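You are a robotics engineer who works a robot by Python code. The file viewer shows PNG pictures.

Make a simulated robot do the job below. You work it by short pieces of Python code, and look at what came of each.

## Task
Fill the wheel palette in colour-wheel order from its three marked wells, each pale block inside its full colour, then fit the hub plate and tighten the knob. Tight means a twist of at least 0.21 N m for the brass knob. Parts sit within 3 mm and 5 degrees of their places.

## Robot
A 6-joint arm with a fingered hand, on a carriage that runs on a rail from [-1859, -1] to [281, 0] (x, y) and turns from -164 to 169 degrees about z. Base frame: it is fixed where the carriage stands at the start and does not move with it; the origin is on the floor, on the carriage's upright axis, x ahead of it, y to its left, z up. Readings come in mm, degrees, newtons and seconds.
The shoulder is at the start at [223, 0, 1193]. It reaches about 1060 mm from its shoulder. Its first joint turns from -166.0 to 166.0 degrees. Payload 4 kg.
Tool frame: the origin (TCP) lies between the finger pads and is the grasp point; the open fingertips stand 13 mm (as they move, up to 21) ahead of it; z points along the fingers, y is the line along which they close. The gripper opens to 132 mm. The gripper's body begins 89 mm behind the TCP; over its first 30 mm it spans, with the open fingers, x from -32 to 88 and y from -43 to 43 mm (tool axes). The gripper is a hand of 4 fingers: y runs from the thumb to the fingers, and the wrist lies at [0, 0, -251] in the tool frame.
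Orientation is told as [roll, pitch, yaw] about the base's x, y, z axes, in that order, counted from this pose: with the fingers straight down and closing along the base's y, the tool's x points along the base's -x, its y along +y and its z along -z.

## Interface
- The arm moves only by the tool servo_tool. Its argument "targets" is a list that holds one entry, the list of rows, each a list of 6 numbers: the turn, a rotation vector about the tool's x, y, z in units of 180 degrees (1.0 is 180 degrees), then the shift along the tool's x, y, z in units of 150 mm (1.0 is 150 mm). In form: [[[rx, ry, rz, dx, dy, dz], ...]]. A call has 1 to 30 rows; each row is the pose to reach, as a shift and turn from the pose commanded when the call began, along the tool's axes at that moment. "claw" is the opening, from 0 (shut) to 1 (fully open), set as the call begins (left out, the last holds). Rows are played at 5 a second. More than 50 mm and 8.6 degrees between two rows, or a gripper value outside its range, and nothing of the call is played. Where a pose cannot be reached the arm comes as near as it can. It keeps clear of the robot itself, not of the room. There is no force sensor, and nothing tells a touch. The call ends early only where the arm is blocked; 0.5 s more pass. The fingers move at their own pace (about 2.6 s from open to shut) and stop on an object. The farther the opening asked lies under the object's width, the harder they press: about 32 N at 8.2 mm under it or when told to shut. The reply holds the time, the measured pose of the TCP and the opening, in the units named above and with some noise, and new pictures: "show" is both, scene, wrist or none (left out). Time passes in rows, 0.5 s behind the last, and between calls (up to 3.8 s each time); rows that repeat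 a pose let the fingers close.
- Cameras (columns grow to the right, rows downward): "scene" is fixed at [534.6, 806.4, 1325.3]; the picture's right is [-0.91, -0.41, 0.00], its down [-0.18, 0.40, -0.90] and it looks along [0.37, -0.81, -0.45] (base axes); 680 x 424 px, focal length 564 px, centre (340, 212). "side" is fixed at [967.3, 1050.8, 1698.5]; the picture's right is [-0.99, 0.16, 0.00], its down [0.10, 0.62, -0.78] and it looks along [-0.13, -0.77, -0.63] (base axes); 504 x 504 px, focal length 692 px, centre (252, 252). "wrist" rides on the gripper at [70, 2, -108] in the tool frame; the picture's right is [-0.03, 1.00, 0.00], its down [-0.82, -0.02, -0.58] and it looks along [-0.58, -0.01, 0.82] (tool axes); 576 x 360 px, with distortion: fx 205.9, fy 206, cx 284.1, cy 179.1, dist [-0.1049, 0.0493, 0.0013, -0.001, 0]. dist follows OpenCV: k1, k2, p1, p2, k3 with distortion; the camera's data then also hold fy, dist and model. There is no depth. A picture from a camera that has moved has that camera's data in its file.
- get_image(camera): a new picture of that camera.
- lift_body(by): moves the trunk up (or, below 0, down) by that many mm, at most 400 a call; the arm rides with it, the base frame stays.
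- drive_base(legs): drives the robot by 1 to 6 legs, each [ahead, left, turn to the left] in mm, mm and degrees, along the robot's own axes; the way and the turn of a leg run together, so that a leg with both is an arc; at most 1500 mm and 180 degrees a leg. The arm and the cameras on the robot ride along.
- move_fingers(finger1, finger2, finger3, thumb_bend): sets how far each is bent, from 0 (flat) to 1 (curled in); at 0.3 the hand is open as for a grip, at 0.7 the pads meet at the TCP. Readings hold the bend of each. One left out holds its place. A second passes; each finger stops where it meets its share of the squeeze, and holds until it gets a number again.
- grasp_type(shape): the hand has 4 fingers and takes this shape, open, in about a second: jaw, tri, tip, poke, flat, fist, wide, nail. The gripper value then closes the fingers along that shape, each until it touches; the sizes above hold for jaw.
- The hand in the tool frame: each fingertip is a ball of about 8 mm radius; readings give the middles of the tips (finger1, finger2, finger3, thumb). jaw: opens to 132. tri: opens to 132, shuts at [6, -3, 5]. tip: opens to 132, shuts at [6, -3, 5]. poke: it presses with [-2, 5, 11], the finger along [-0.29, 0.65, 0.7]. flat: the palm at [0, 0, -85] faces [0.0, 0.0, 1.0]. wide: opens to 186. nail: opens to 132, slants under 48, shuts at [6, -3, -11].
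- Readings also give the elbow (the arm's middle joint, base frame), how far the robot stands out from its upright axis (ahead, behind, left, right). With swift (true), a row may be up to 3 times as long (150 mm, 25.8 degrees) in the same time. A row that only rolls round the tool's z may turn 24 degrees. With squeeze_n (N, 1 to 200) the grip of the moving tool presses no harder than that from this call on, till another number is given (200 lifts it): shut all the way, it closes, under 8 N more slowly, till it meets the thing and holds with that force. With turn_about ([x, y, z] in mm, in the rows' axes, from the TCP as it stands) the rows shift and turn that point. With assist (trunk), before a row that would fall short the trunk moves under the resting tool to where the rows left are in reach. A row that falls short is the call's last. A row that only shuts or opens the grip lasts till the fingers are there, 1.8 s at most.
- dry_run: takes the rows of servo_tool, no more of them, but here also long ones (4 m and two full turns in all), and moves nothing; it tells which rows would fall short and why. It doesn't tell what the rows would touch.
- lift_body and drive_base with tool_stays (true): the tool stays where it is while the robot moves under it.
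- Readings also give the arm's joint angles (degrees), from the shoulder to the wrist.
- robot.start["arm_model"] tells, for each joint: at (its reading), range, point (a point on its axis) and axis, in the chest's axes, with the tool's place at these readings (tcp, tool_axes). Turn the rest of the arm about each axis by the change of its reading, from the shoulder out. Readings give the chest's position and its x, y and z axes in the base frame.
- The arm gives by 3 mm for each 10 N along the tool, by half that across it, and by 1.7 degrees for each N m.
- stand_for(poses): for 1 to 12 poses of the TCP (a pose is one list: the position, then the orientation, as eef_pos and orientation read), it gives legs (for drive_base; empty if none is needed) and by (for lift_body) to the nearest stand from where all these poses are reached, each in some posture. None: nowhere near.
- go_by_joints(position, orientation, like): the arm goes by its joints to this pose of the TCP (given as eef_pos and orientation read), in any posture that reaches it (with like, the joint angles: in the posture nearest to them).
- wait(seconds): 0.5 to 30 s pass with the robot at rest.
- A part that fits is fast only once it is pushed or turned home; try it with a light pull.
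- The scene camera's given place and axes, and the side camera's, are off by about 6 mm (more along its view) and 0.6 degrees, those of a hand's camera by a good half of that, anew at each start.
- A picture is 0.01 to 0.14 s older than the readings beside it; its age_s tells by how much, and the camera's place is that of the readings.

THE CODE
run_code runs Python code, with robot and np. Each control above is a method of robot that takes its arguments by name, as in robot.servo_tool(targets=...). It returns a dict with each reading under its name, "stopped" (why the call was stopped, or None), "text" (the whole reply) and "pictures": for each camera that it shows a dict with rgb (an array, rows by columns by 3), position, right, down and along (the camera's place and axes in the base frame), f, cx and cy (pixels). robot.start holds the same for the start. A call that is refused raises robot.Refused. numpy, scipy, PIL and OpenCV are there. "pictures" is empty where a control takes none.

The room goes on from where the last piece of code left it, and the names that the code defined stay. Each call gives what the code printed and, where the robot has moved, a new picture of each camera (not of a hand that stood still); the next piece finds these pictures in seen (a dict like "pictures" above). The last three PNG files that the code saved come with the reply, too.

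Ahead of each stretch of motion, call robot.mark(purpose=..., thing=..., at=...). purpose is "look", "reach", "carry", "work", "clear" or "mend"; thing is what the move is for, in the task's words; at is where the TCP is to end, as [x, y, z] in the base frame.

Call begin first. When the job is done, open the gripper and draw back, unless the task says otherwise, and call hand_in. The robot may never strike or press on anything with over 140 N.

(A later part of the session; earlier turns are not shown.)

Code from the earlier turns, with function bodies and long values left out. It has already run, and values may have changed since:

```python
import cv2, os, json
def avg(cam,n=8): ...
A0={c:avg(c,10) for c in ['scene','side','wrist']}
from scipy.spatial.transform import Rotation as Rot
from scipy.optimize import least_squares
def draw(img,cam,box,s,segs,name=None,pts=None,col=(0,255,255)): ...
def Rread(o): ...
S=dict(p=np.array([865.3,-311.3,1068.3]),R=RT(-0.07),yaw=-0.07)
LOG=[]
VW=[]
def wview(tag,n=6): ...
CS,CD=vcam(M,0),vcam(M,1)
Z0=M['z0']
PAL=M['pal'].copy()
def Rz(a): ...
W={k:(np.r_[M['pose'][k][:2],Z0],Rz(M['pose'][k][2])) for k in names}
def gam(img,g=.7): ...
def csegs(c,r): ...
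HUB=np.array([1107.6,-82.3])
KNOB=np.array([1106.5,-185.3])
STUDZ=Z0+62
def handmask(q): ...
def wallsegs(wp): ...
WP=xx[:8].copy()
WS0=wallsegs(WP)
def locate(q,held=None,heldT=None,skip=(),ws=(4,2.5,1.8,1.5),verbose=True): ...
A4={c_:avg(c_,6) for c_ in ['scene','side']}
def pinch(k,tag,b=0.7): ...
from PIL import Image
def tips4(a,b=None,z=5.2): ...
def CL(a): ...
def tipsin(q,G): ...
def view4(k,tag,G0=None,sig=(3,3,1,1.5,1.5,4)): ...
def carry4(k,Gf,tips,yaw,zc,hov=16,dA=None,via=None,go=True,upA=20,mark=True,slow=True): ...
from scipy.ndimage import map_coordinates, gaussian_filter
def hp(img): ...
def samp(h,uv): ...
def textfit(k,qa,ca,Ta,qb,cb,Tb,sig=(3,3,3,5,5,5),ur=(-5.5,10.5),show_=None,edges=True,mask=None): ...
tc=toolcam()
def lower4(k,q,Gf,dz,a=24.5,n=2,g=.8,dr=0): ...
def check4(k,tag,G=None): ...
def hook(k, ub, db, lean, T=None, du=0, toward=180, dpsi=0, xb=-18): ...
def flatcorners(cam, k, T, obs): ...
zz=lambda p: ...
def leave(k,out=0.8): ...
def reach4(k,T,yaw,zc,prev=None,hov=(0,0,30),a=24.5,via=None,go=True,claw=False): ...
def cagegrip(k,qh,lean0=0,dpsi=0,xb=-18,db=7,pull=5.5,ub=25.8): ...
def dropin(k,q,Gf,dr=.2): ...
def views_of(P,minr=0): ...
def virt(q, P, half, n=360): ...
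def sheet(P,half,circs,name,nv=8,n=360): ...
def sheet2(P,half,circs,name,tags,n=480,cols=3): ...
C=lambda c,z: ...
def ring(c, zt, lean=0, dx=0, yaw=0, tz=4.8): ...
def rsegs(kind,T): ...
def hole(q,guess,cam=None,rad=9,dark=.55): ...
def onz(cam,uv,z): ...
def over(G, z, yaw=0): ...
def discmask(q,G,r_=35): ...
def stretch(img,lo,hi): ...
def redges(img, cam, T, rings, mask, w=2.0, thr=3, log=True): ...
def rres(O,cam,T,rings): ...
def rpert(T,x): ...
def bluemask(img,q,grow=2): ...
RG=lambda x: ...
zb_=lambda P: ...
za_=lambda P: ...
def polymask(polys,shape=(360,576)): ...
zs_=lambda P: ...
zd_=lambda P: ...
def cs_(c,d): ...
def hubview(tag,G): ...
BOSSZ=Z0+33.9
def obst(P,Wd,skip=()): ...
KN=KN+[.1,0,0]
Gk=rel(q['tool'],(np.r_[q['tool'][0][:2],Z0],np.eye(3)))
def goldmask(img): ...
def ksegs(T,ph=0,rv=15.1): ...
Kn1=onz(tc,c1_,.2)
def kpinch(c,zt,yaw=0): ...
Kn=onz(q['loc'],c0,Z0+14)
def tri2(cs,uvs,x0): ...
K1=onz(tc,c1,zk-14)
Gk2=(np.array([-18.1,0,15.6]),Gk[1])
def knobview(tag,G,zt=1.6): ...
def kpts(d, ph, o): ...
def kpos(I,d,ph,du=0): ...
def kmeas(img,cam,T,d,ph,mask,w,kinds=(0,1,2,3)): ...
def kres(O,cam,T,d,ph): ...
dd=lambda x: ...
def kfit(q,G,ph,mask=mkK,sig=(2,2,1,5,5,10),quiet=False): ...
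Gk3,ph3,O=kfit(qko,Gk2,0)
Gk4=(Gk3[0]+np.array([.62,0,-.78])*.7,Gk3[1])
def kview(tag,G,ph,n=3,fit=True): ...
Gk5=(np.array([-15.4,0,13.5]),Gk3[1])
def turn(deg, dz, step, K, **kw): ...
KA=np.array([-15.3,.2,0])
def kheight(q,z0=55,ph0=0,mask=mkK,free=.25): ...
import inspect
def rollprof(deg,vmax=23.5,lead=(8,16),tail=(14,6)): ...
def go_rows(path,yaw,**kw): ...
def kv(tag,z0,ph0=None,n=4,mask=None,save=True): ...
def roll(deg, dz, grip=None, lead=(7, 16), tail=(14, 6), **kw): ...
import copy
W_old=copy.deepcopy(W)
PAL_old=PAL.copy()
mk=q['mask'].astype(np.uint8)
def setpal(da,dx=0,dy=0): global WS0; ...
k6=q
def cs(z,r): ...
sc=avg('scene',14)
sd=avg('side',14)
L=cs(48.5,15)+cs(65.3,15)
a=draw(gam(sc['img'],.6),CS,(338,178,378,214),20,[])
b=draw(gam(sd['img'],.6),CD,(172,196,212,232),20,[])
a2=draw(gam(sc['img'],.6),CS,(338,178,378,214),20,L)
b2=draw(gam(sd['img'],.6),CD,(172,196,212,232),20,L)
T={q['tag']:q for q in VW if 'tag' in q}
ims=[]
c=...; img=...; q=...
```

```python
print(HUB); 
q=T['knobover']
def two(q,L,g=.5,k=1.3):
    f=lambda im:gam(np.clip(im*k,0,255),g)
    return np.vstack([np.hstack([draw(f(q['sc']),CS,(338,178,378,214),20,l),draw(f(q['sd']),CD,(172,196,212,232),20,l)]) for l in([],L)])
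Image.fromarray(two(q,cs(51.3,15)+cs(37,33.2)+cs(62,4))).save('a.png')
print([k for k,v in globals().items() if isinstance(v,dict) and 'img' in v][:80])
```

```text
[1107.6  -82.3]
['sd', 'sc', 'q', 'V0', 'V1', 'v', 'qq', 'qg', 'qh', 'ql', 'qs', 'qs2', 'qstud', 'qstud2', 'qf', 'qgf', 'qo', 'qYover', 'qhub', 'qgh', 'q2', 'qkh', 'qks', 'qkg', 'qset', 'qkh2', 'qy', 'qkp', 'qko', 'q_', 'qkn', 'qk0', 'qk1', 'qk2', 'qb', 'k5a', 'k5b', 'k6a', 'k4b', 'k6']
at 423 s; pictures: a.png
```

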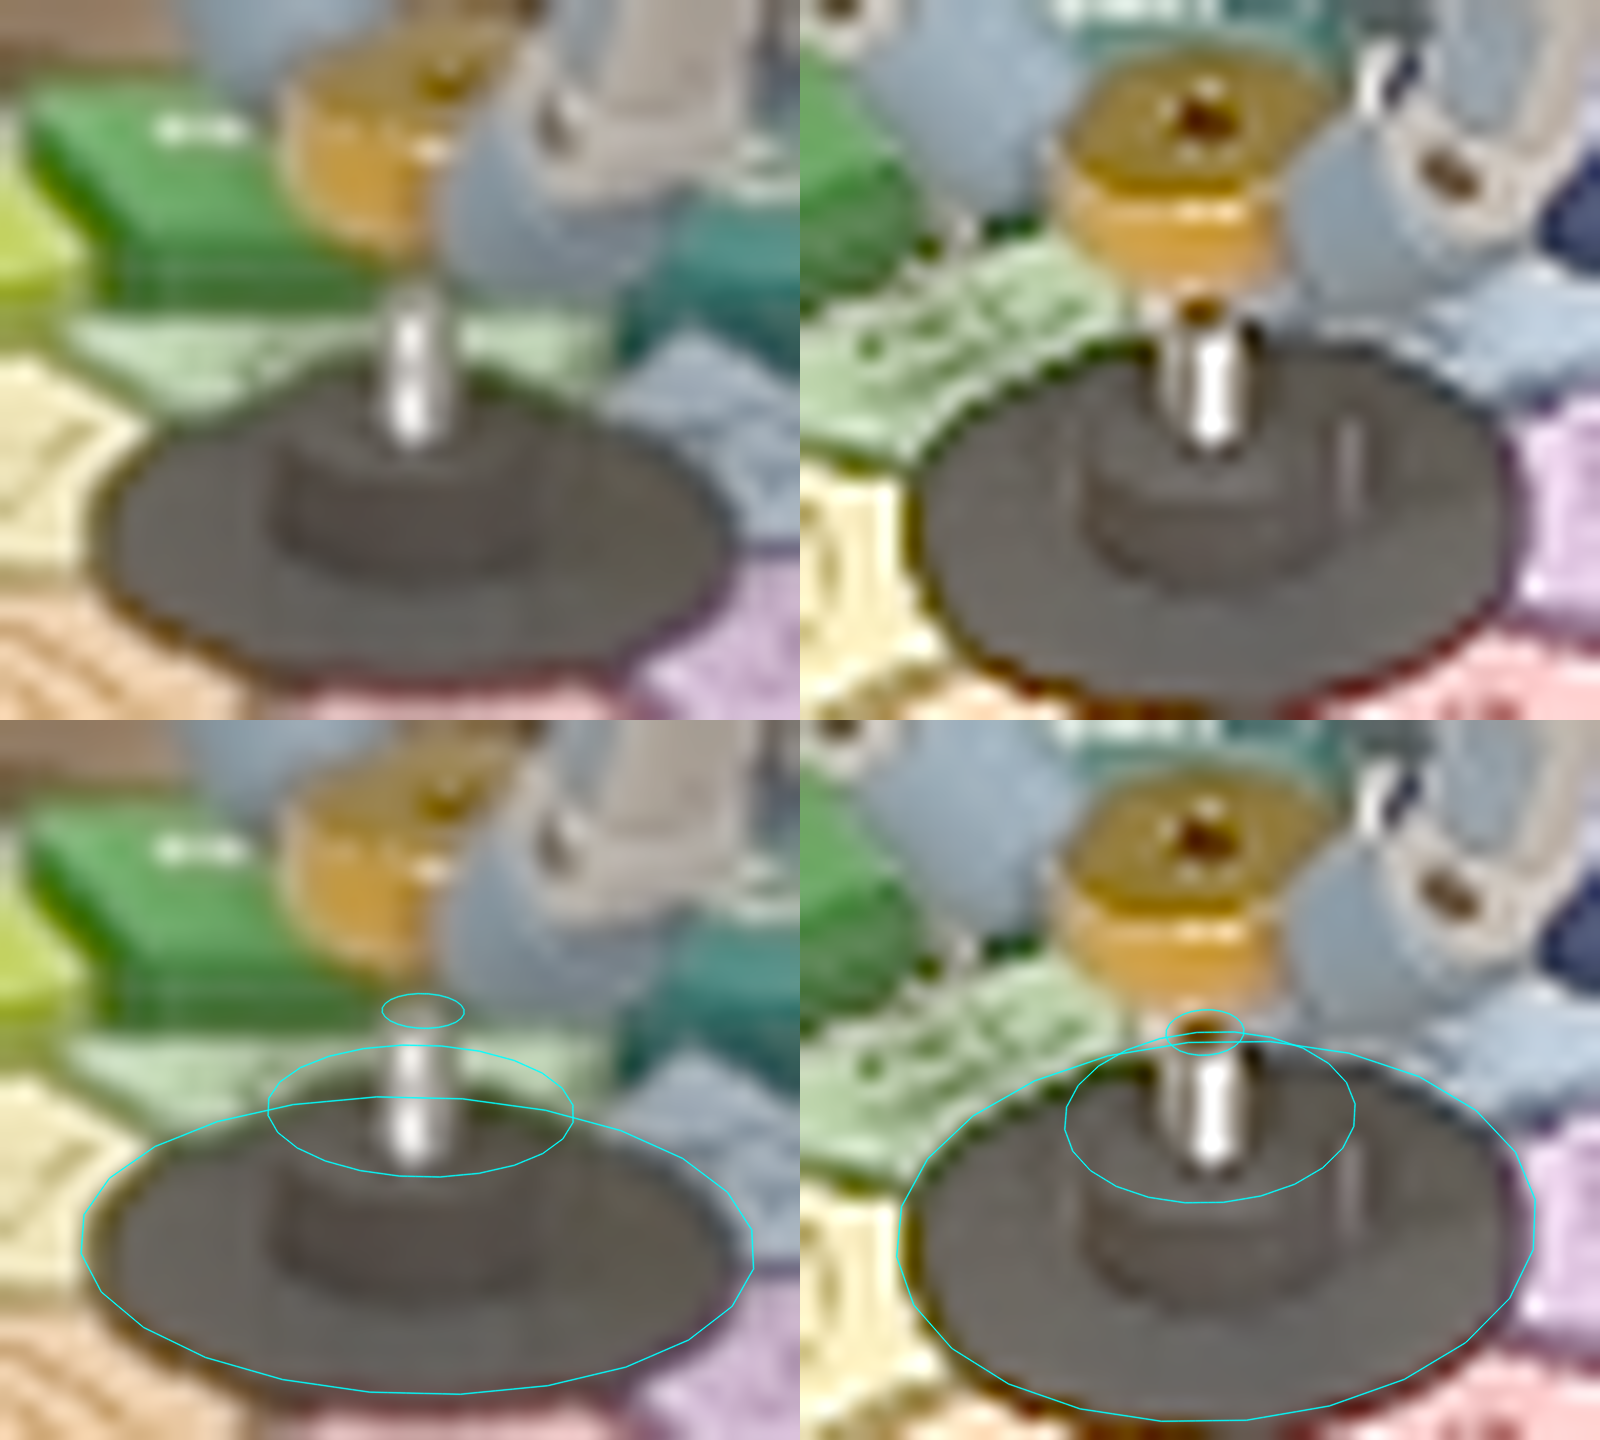

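```python
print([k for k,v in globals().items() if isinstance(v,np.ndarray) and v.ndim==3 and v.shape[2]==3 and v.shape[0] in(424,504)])
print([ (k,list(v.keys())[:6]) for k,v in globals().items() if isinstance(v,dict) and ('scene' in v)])
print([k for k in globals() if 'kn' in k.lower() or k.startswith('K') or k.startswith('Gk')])
for t in ['knobhover','knobslid','knobset','knobhover2','knobpinch']:
    q=T[t]; print(t,q['loc'].pos-[0,0,Z0],q['tool'][0]-[0,0,Z0],[k for k in q if k not in('img','rgb')][-8:])
```

```text
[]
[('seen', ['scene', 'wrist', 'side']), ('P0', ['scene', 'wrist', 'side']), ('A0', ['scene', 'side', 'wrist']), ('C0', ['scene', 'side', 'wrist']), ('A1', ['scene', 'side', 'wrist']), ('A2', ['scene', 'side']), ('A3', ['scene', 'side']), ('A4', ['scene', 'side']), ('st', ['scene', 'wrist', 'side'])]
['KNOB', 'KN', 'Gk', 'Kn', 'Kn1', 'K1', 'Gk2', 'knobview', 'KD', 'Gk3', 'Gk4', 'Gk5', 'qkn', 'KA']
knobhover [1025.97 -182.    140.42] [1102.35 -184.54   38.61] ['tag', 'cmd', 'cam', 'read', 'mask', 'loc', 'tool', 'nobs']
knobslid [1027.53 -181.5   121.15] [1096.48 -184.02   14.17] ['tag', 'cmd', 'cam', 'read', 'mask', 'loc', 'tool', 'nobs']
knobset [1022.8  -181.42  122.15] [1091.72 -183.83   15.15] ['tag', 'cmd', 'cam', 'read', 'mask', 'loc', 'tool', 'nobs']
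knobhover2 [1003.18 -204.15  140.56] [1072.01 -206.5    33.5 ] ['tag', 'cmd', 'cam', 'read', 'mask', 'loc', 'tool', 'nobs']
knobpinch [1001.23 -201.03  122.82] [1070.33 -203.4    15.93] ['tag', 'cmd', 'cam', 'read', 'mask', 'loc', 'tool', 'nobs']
at 423 s; pictures: none, as the robot has not moved
```

```python
print(KNOB,KN,Kn,Kn1,K1,KA); print(Gk,Gk2[0],Gk3[0],Gk4[0],Gk5[0])
kc=np.array(Kn[0] if isinstance(Kn,tuple) else Kn)[:2]
ims=[]
for A,cam,nm in[(A0,CS,'scene'),(A0,CD,'side')]:
    u=cam.proj(C(kc,8)[None])[0].astype(int); box=(u[0]-14,u[1]-14,u[0]+14,u[1]+14); im=gam(A[nm]['img'],.7)
    ims.append(np.vstack([draw(im,cam,box,22,[]),draw(im,cam,box,22,csegs(C(kc,14),15)+csegs(C(kc,4),15))]))
q=T['knobhover']; cam=q['loc']; u=cam.proj(C(kc,8)[None])[0].astype(int); box=(u[0]-38,u[1]-38,u[0]+39,u[1]+39); im=gam(q['img'],.7)
ims.append(np.vstack([draw(im,cam,box,8,[]),draw(im,cam,box,8,csegs(C(kc,14),15)+csegs(C(kc,4),15))]))
Image.fromarray(np.hstack(ims)).save('a.png')
```

```text
[1106.5 -185.3] [1105.93 -184.18  816.88] [1088.5  -203.78  816.88] [ 0.22 -1.06  0.2 ] [-18.14  -0.03   1.93] [-15.3   0.2   0. ]
(array([ 0.02, -0.01, 14.17]), array([[-1.,  0., -0.],
       [ 0.,  1.,  0.],
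       [ 0.,  0., -1.]])) [-18.1   0.   15.6] [-16.33   0.06  14.44] [-15.89   0.06  13.9 ] [-15.4   0.   13.5]
at 423 s; pictures: a.png
```

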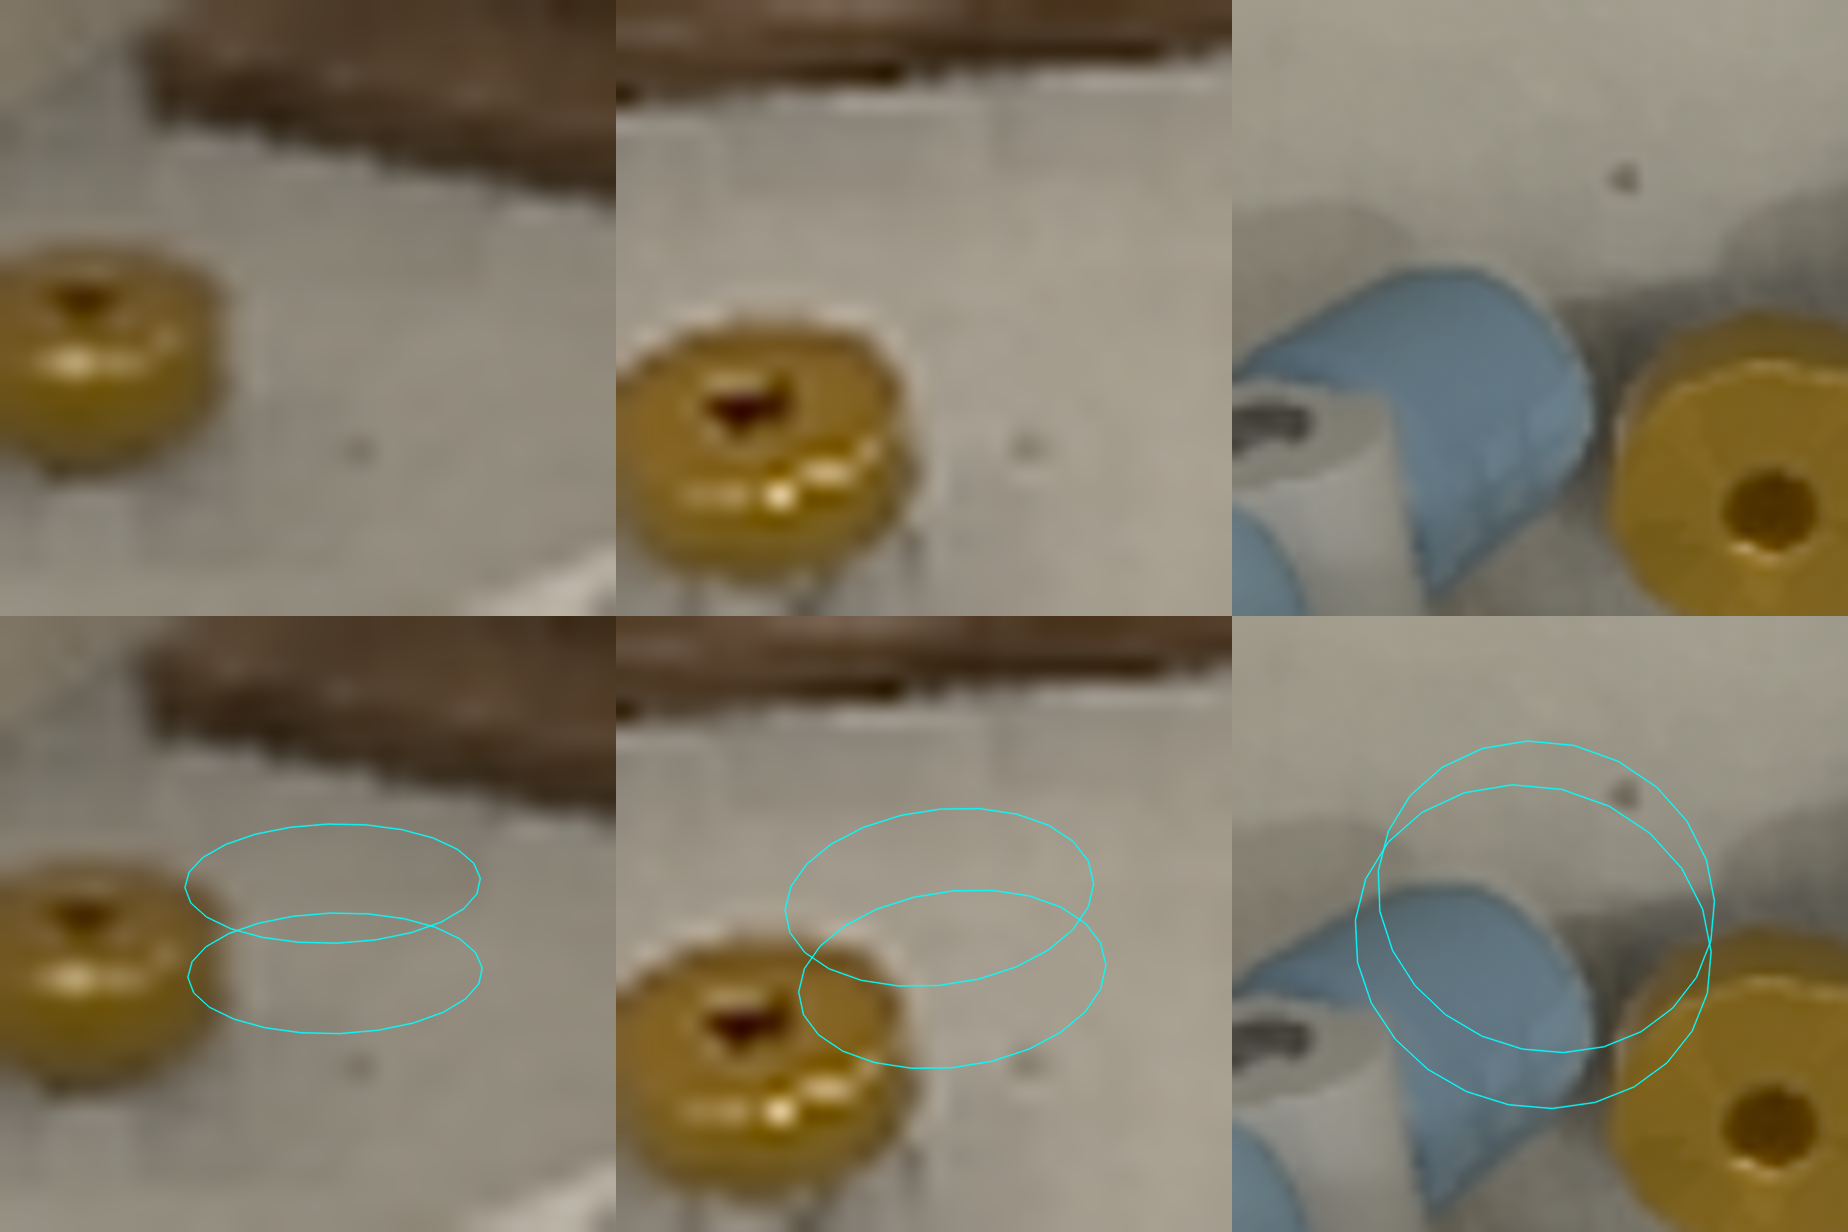

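```python
kc=KN[:2]
ims=[]
L=csegs(C(kc,14),15)+csegs(C(kc,4),15)
for A,cam,nm in[(A4,CS,'scene'),(A4,CD,'side')]:
    u=cam.proj(C(kc,8)[None])[0].astype(int); box=(u[0]-14,u[1]-14,u[0]+14,u[1]+14); im=gam(A0[nm]['img'],.7)
    ims.append(np.vstack([draw(im,cam,box,22,[]),draw(im,cam,box,22,L)]))
q=T['knobhover']; cam=q['loc']; u=cam.proj(C(kc,8)[None])[0].astype(int); box=(u[0]-38,u[1]-38,u[0]+39,u[1]+39); im=gam(q['img'],.7)
ims.append(np.vstack([draw(im,cam,box,8,[]),draw(im,cam,box,8,L)]))
Image.fromarray(np.hstack(ims)).save('a.png')
# the same model on the seated knob
q=k6; cam=q['loc']; L=cs(65.3,15)+cs(55.3,15); ims=[]
for im,cam,s,h in[(q['sc'],CS,22,14),(q['sd'],CD,22,14),(q['img'],q['loc'],8,38.5)]:
    u=cam.proj(C(PAL,57)[None])[0].astype(int); box=(u[0]-int(h),u[1]-int(h),u[0]-int(h)+int(2*h),u[1]-int(h)+int(2*h)); im=gam(im,.7)
    ims.append(np.vstack([draw(im,cam,box,s,[]),draw(im,cam,box,s,L)]))
Image.fromarray(np.hstack(ims)).save('b.png')
```

```text
at 423 s; pictures: a.png, b.png
```

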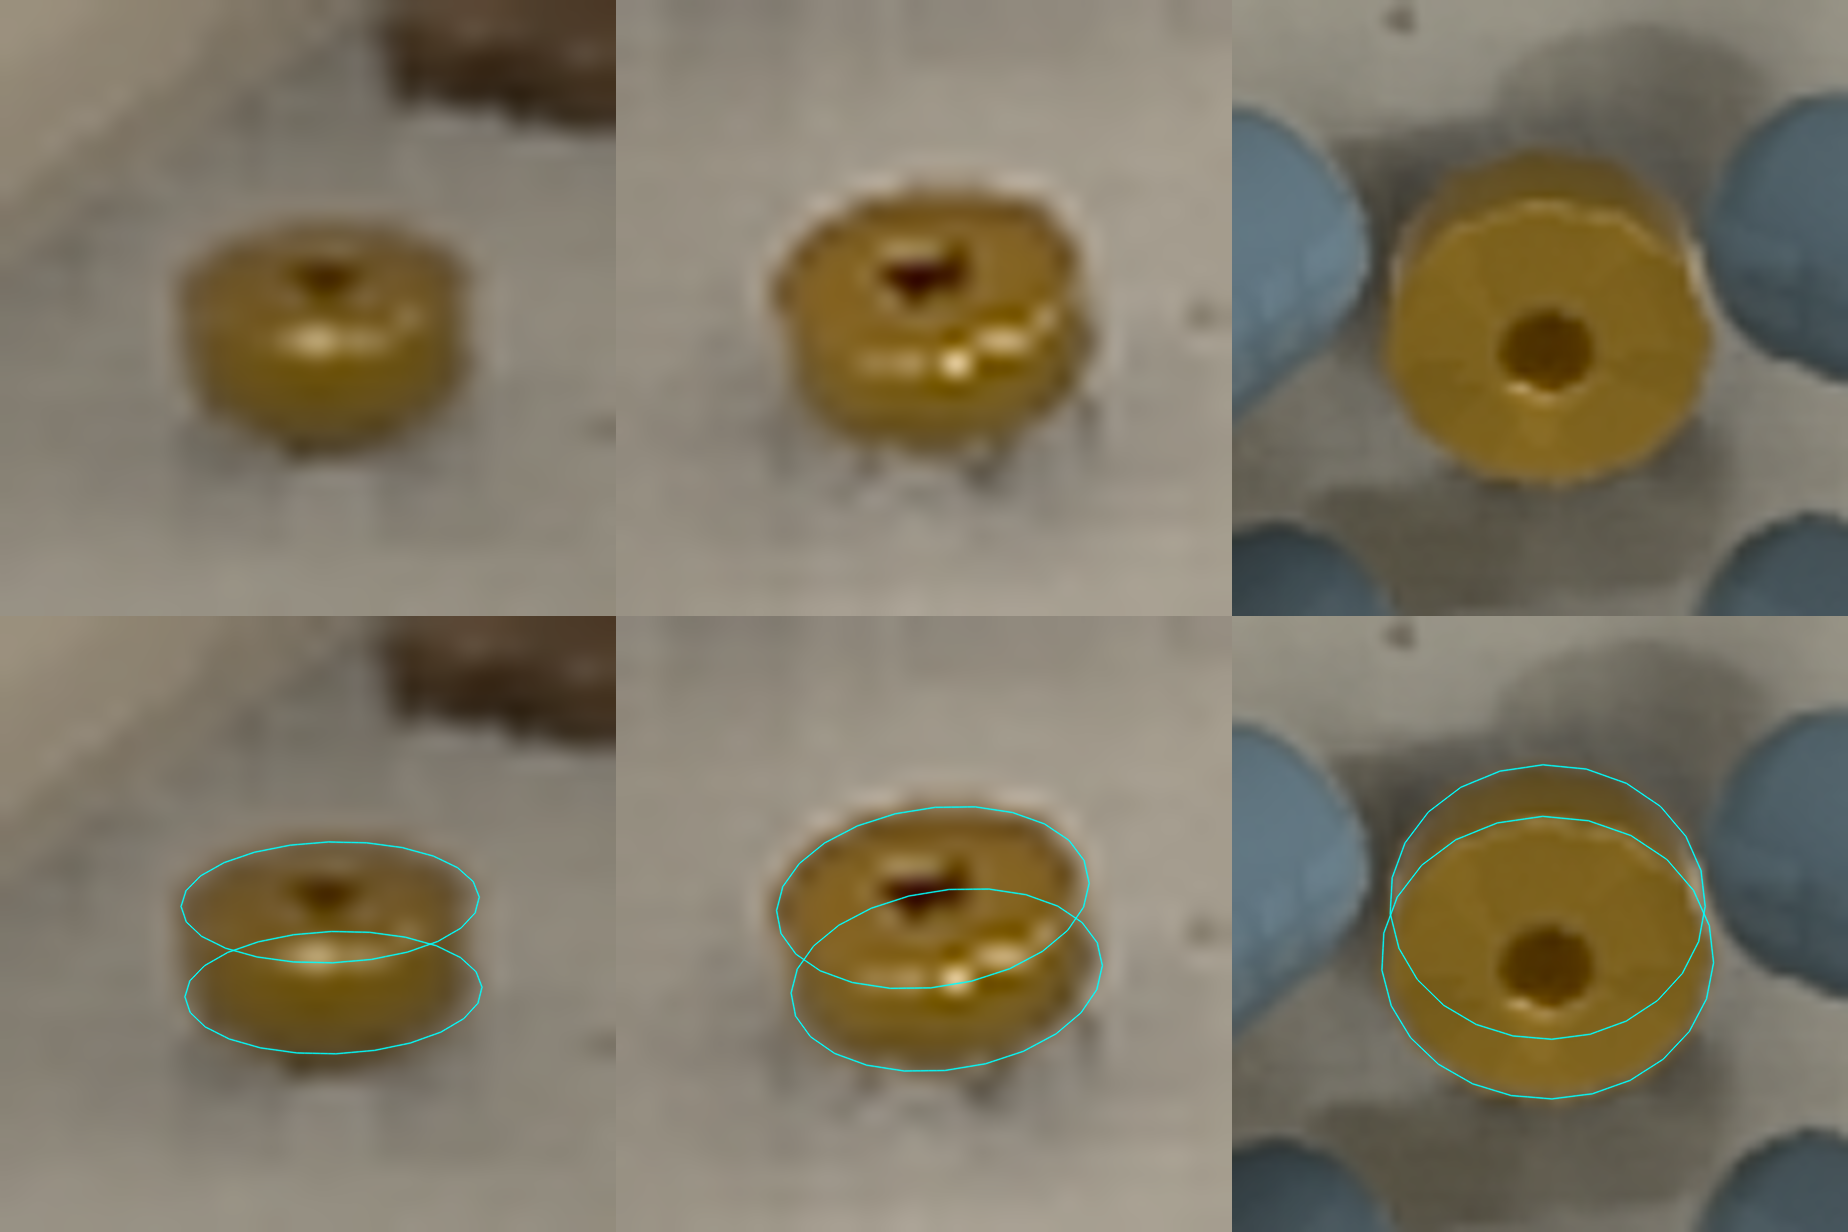

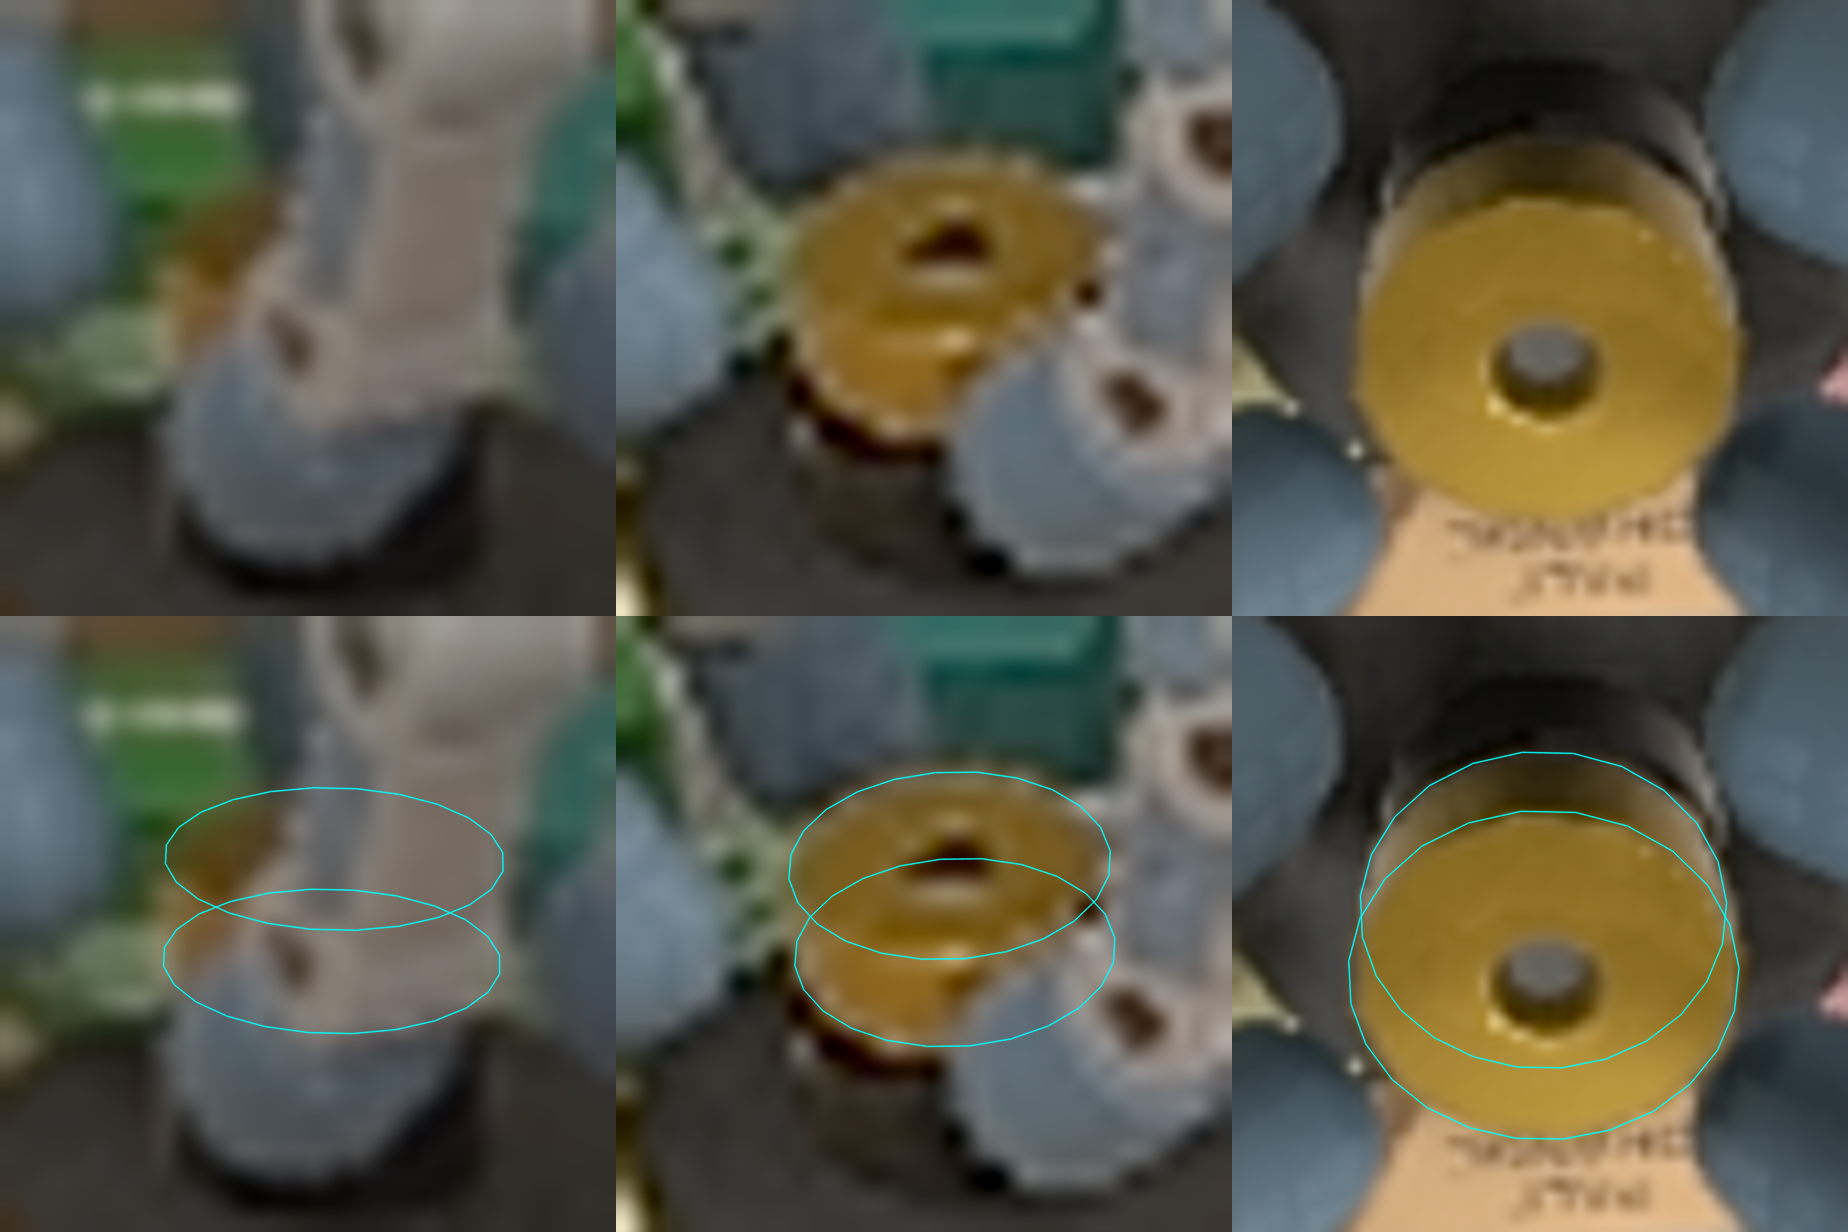

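```python
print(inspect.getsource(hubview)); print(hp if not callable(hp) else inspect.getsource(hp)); print(BOSSZ,STUDZ)
hc=np.array(HUB)[:2]
ims=[]
L=csegs(C(hc,14.5),15)+csegs(C(hc,2.5),15)+csegs(C(hc,2.5),32.5)
f=lambda im:gam(np.clip(im*1.3,0,255),.5)
for cam,nm in[(CS,'scene'),(CD,'side')]:
    u=cam.proj(C(hc,8)[None])[0].astype(int); box=(u[0]-20,u[1]-20,u[0]+20,u[1]+20); im=f(A0[nm]['img'])
    ims.append(np.vstack([draw(im,cam,box,15,[]),draw(im,cam,box,15,L)]))
q=T['hubhover']; cam=q['loc']; u=cam.proj(C(hc,8)[None])[0].astype(int); box=(u[0]-60,u[1]-60,u[0]+60,u[1]+60); im=f(q['img'])
ims.append(np.vstack([draw(im,cam,box,5,[]),draw(im,cam,box,5,L)]))
Image.fromarray(np.hstack(ims)).save('a.png')
```

```text
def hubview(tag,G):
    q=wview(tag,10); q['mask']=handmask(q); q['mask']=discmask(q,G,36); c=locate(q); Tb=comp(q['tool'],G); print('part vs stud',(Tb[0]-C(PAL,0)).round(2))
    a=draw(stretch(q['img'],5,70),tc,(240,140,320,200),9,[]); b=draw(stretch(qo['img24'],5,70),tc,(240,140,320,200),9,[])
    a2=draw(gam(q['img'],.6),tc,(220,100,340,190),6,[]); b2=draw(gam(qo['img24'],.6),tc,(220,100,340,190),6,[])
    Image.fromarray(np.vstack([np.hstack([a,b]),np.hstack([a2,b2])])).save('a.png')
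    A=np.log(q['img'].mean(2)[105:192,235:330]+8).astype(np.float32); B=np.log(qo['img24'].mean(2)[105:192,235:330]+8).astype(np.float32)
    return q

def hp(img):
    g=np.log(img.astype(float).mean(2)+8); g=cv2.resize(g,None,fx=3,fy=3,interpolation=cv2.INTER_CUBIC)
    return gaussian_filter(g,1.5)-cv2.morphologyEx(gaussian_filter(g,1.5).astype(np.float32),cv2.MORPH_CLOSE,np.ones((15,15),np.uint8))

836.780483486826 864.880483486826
at 423 s; pictures: a.png
```

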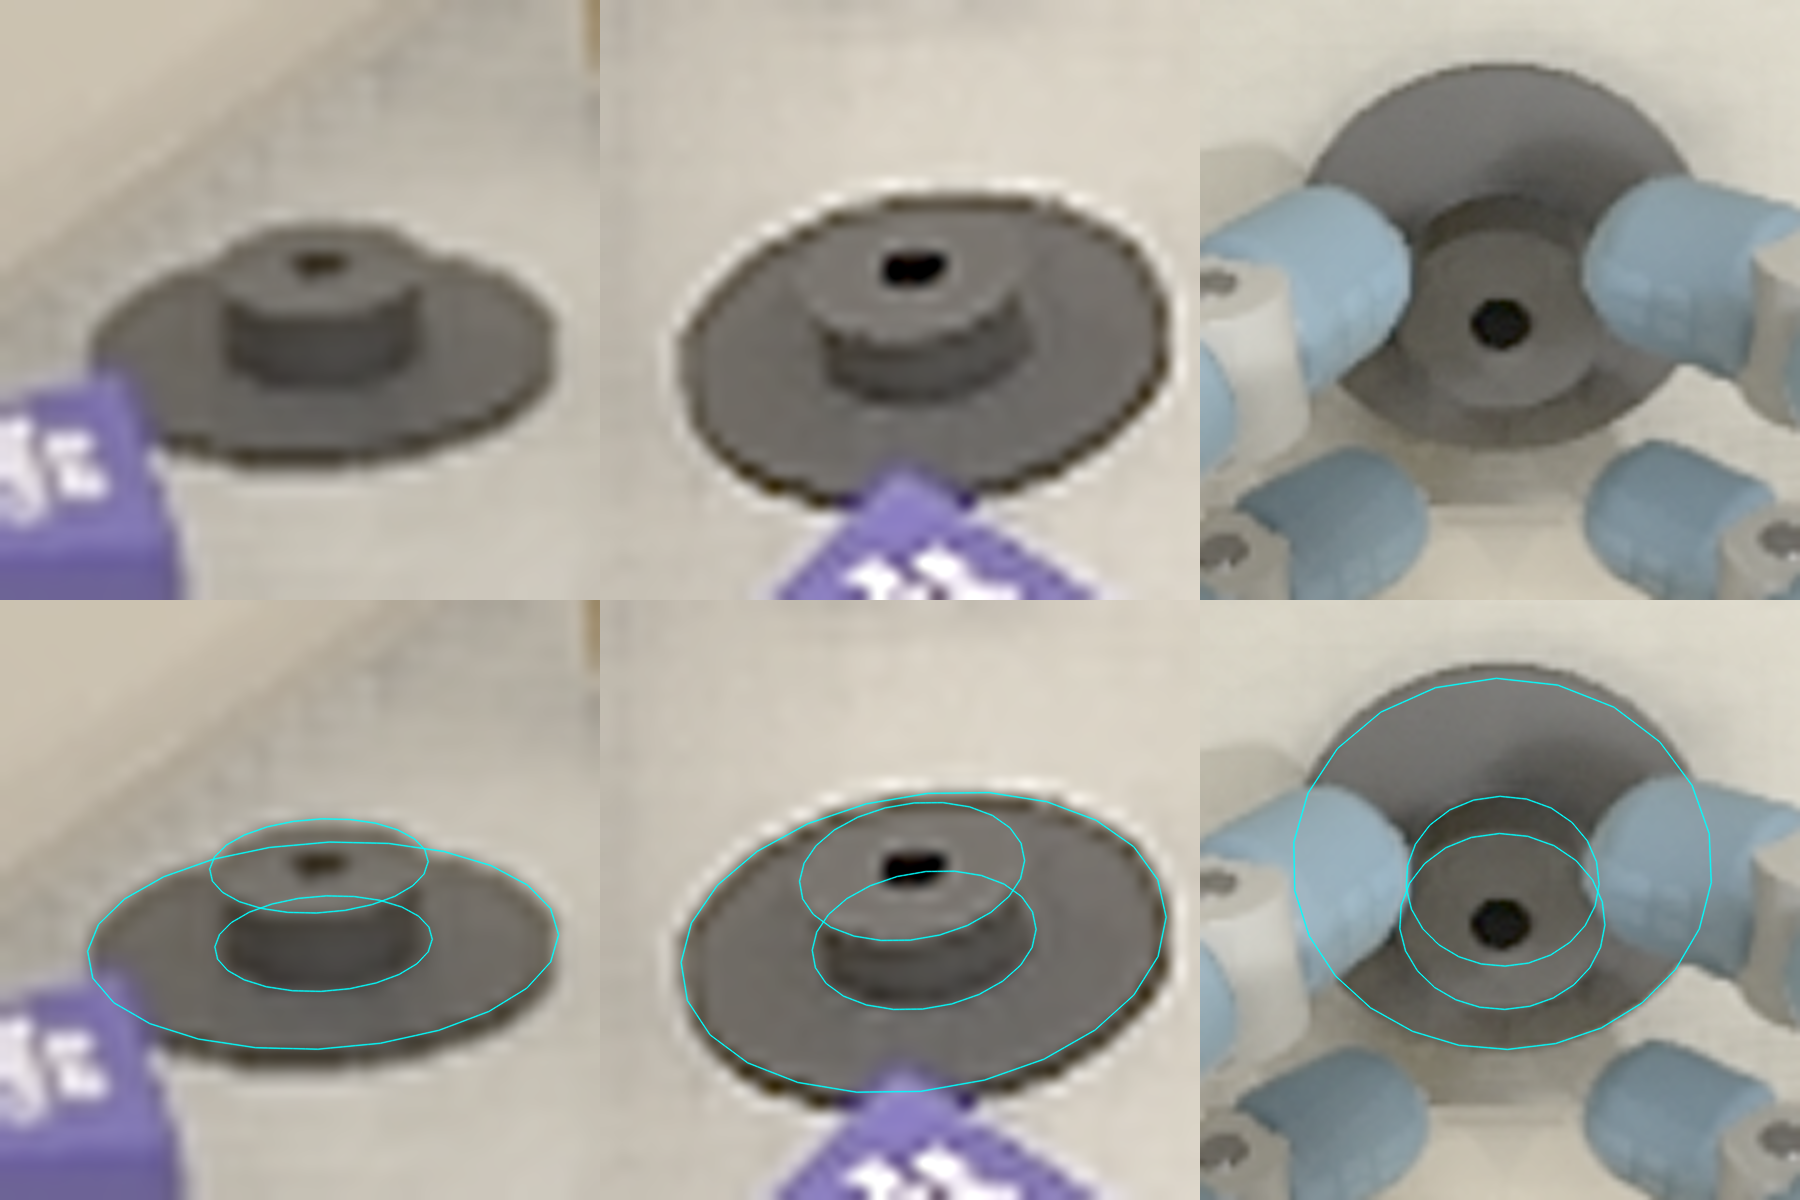

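```python
def outline(q,ztop,da):
    c=q['loc']; th=np.radians(np.arange(0,360,3.)); rs=np.arange(13,17.3,.1); out=[]
    hm=handmask(q); f=q['img'].astype(np.float32)
    yel=(f[...,0]+f[...,1])/2-f[...,2]
    for t in th:
        P=np.c_[PAL[0]+rs*np.cos(t),PAL[1]+rs*np.sin(t),np.full(len(rs),Z0+ztop)]; uv=c.proj(P).astype(np.float32)
        pr=np.stack([cv2.remap(f[...,k],uv[None,:,0],uv[None,:,1],cv2.INTER_CUBIC)[0] for k in range(3)],1)
        g=np.linalg.norm(gaussian_filter(np.gradient(pr,axis=0),(2,0)),axis=1); j=g[3:-3].argmax()+3
        out.append((t,rs[j]+.05*(g[j-1]-g[j+1])/(g[j-1]-2*g[j]+g[j+1]-1e-9),g[j]))
    o=np.array(out); ok=(o[:,2]>1.2)&(np.abs(o[:,1]-15)<1.3); t,r_=o[ok,0],o[ok,1]
    A=np.c_[np.ones(len(t)),np.cos(t),np.sin(t),np.cos(2*t),np.sin(2*t),np.cos(12*t),np.sin(12*t)]
    s=least_squares(lambda x:A@x-r_,np.r_[15,np.zeros(6)],loss='soft_l1',f_scale=.1); x=s.x
    ph=(np.degrees(np.arctan2(x[6],x[5]))/12-da)%30
    return x,ph,np.hypot(x[5],x[6]),ok.sum()
T={q['tag']:q for q in VW if 'tag' in q}
for t,z,da in[('k2a',69.35,0),('k3a',68.25,0),('k4a',67.1,0),('k5a',66.1,0),('k6a2',65.3,-2.05)]:
    q=T[t]; x,ph,am,n=outline(q,z,da); d=q['loc'].pos-C(PAL,z); e=d[:2]/np.linalg.norm(d[:2]); tn=np.linalg.norm(d[:2])/d[2]
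    print(t,'r',x[0].round(2),'off',x[1:3].round(2),'top z',(z-(x[1:3]@e)/tn).round(2),'vertex phase in palette',ph.round(1),'amp',am.round(2),n)
q=T['k5b']; q['mask']=handmask(q); mk=q['mask'].astype(np.uint8); cv2.circle(mk,(284,170),30,1,-1); q['mask']=mk>0
cmd=q['cmd']; q['cmd']=(cmd[0],Rz(2.7)@cmd[1]); locate(q); q['cmd']=cmd
setpal(0)
for t in('k3b','k4b'):
    q=T[t]; q['mask']=handmask(q); mk=q['mask'].astype(np.uint8); cv2.circle(mk,(284,170),30,1,-1); q['mask']=mk>0; locate(q)
setpal(-2.05)
Image.fromarray(np.hstack([draw(T[t]['rgb'],tc,(249,135,319,205),8,[]) for t in('k3b','k4b','k5b')])).save('a.png')
```

```text
k2a r 14.85 off [-0.23  0.32] top z 69.55 vertex phase in palette 11.1 amp 0.19 94
k3a r 14.96 off [-0.01  0.44] top z 68.79 vertex phase in palette 21.3 amp 0.11 89
k4a r 14.84 off [-0.2   0.26] top z 67.25 vertex phase in palette 11.9 amp 0.21 84
k5a r 14.92 off [-0.14  0.38] top z 66.44 vertex phase in palette 22.5 amp 0.21 97
k6a2 r 14.82 off [-0.17  0.41] top z 65.66 vertex phase in palette 5.0 amp 0.12 95
k5b n 679 med 0.22 tool-cmd [-1.03  0.1  -0.63] [ 0.18  0.05 -1.34]
k3b n 642 med 0.19 tool-cmd [-0.95  0.15 -0.73] [0.29 0.19 0.16]
k4b n 658 med 0.17 tool-cmd [-0.87  0.43  0.13] [0.32 0.05 0.26]
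at 423 s; pictures: a.png
```

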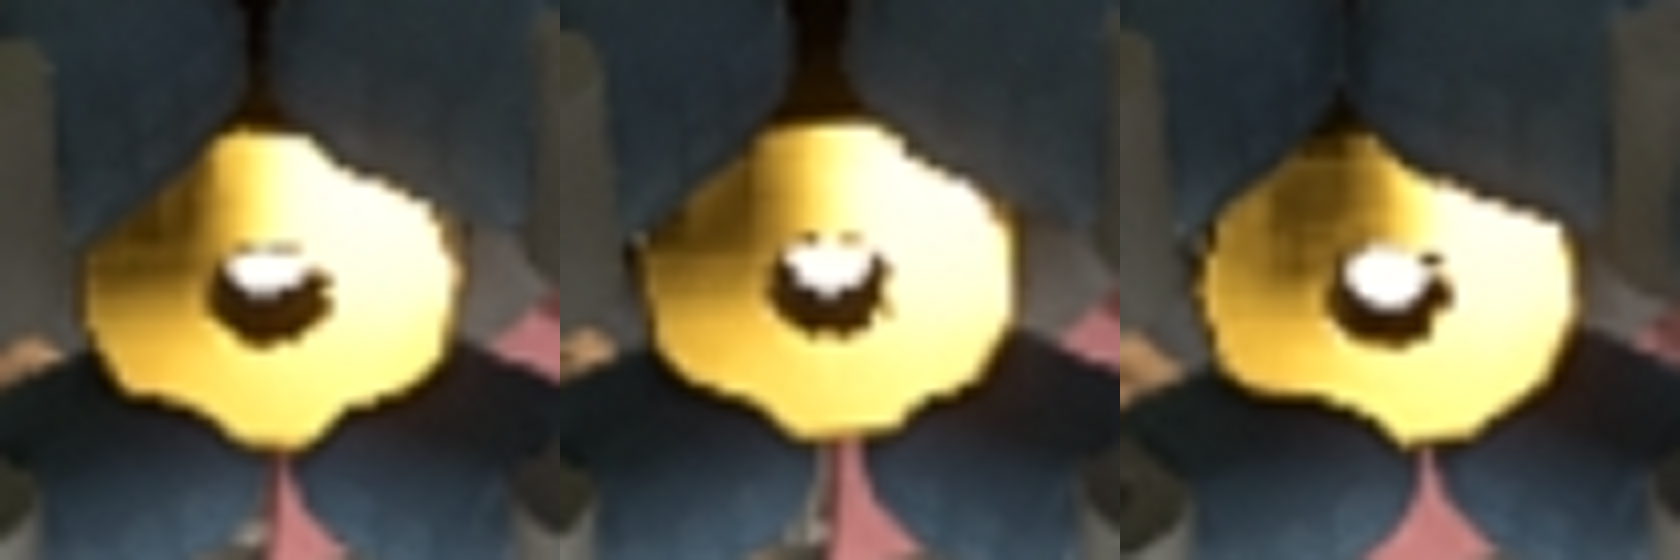

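```python
def twist(angs,grip=None,**kw):
    p0,R0_=S['p'].copy(),S['R'].copy()
    rows=([[0.]*6] if grip is not None else [])+[[0,0,float(a/180),0,0,0] for a in angs]
    if grip is not None: kw['claw']=CL(grip)
    r=robot.servo_tool(targets=[rows],**kw)
    S['R']=Rz(-angs[-1])@R0_; S['yaw']-=angs[-1]
    LOG.append((S['p'].copy(),S['R'].copy(),{k:v for k,v in r.items() if k!='pictures'}))
    print('t',r['clock'],'stop',r['stopped'],'yaw',S['yaw'],'err',np.array(r['eef_pos'])-S['p'],np.degrees(Rot.from_matrix(Rread(r['orientation'])@S['R'].T).as_rotvec()),'j7',r['joint angles'][-1],'tips',r['fingertips'])
    return r
def lagview(tag,n=3):
    q=wview(tag,n); q['mask']=handmask(q); mk=q['mask'].astype(np.uint8); cv2.circle(mk,(284,170),30,1,-1); q['mask']=mk>0; locate(q)
    print('readings', {k:q['r'].get(k) for k in('clock','orientation','joint angles','fingertips')}); return q
robot.mark(purpose='work',thing='brass knob',at=[float(v) for v in S['p']])
r=twist([1.5,3.5,5.2,6],grip=11,squeeze_n=8)
k7=lagview('k7')
Image.fromarray(np.hstack([draw(x['rgb'],tc,(249,135,319,205),10,[]) for x in(k6,k7)])).save('a.png')
```

```text
t 425.3 stop None yaw 49 err [-1.52  0.29 -0.53] [-0.04  0.27 -0.  ] j7 -153.9 tips [[18.3, 8.4, 4.8], [-18.4, 11.3, 4.6], [-17.2, -9.4, 4.6], [19.0, -6.8, 4.6]]
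cam in cmd tool [  70.87    2.93 -107.36] [-0.23  0.2  -0.06]
k7 n 708 med 0.18 tool-cmd [-1.28  0.45 -1.12] [0.03 0.11 0.17]
readings {'clock': None, 'orientation': None, 'joint angles': None, 'fingertips': None}
at 425 s; pictures: scene, wrist, side, a.png
```

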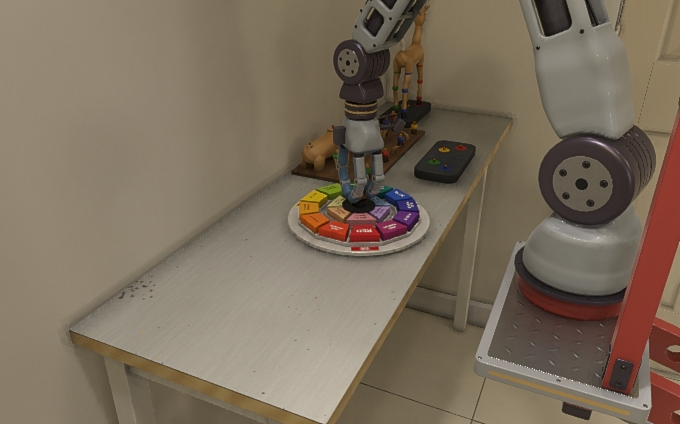

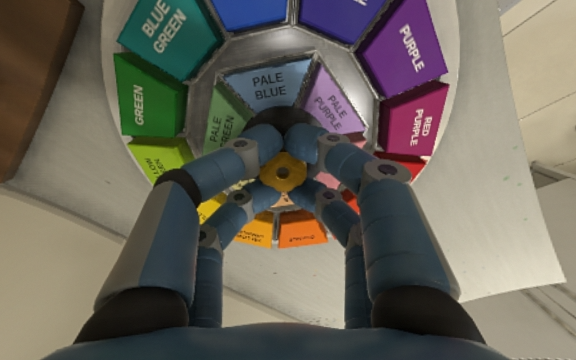

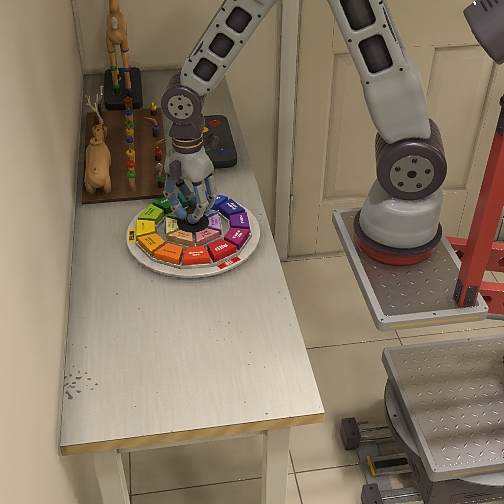

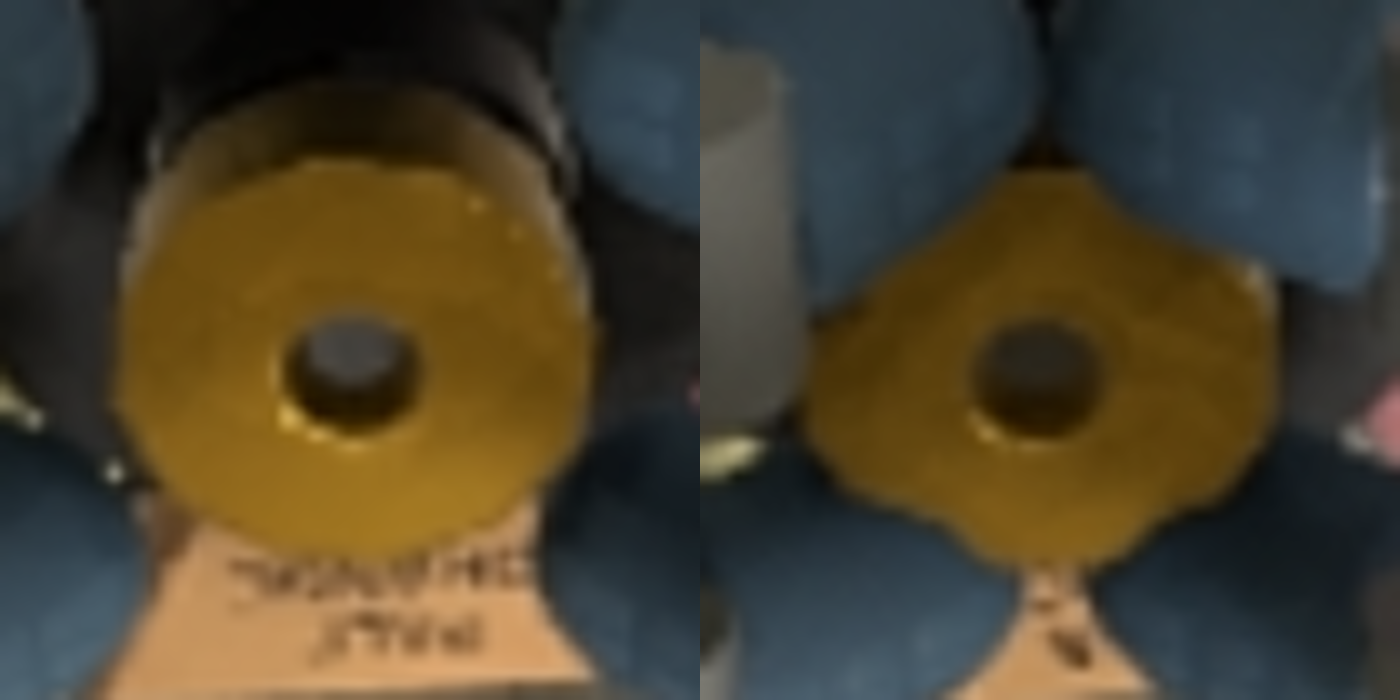

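```python
k7b=lagview('k7b',14)
def rect(q,z,g=.6,R=19,s=20):
    c=q['loc']; xs=np.arange(-R,R,1/s); X,Y=np.meshgrid(xs,-xs); P=np.c_[X.ravel(),Y.ravel(),np.zeros(X.size)]@Rz(55+90).T+C(PAL,z); uv=c.proj(P).astype(np.float32).reshape(*X.shape,2)
    return cv2.remap(gam(np.clip(q['img']*1.3,0,255),g),uv[...,0],uv[...,1],cv2.INTER_CUBIC)
a,b=rect(k6,65.4),rect(k7b,65.4)
Image.fromarray(np.hstack([a,b])).save('a.png')
print(outline(k7b,65.3,-2.05))
```

```text
cam in cmd tool [  70.87    2.93 -107.36] [-0.23  0.2  -0.06]
k7b n 708 med 0.17 tool-cmd [-1.28  0.45 -1.12] [0.03 0.11 0.16]
readings {'clock': None, 'orientation': None, 'joint angles': None, 'fingertips': None}
(array([14.56, -0.33,  0.24,  0.14, -0.18,  0.02,  0.11]), np.float64(8.833347124720643), np.float64(0.11621693407226855), np.int64(78))
at 425 s; pictures: a.png
```

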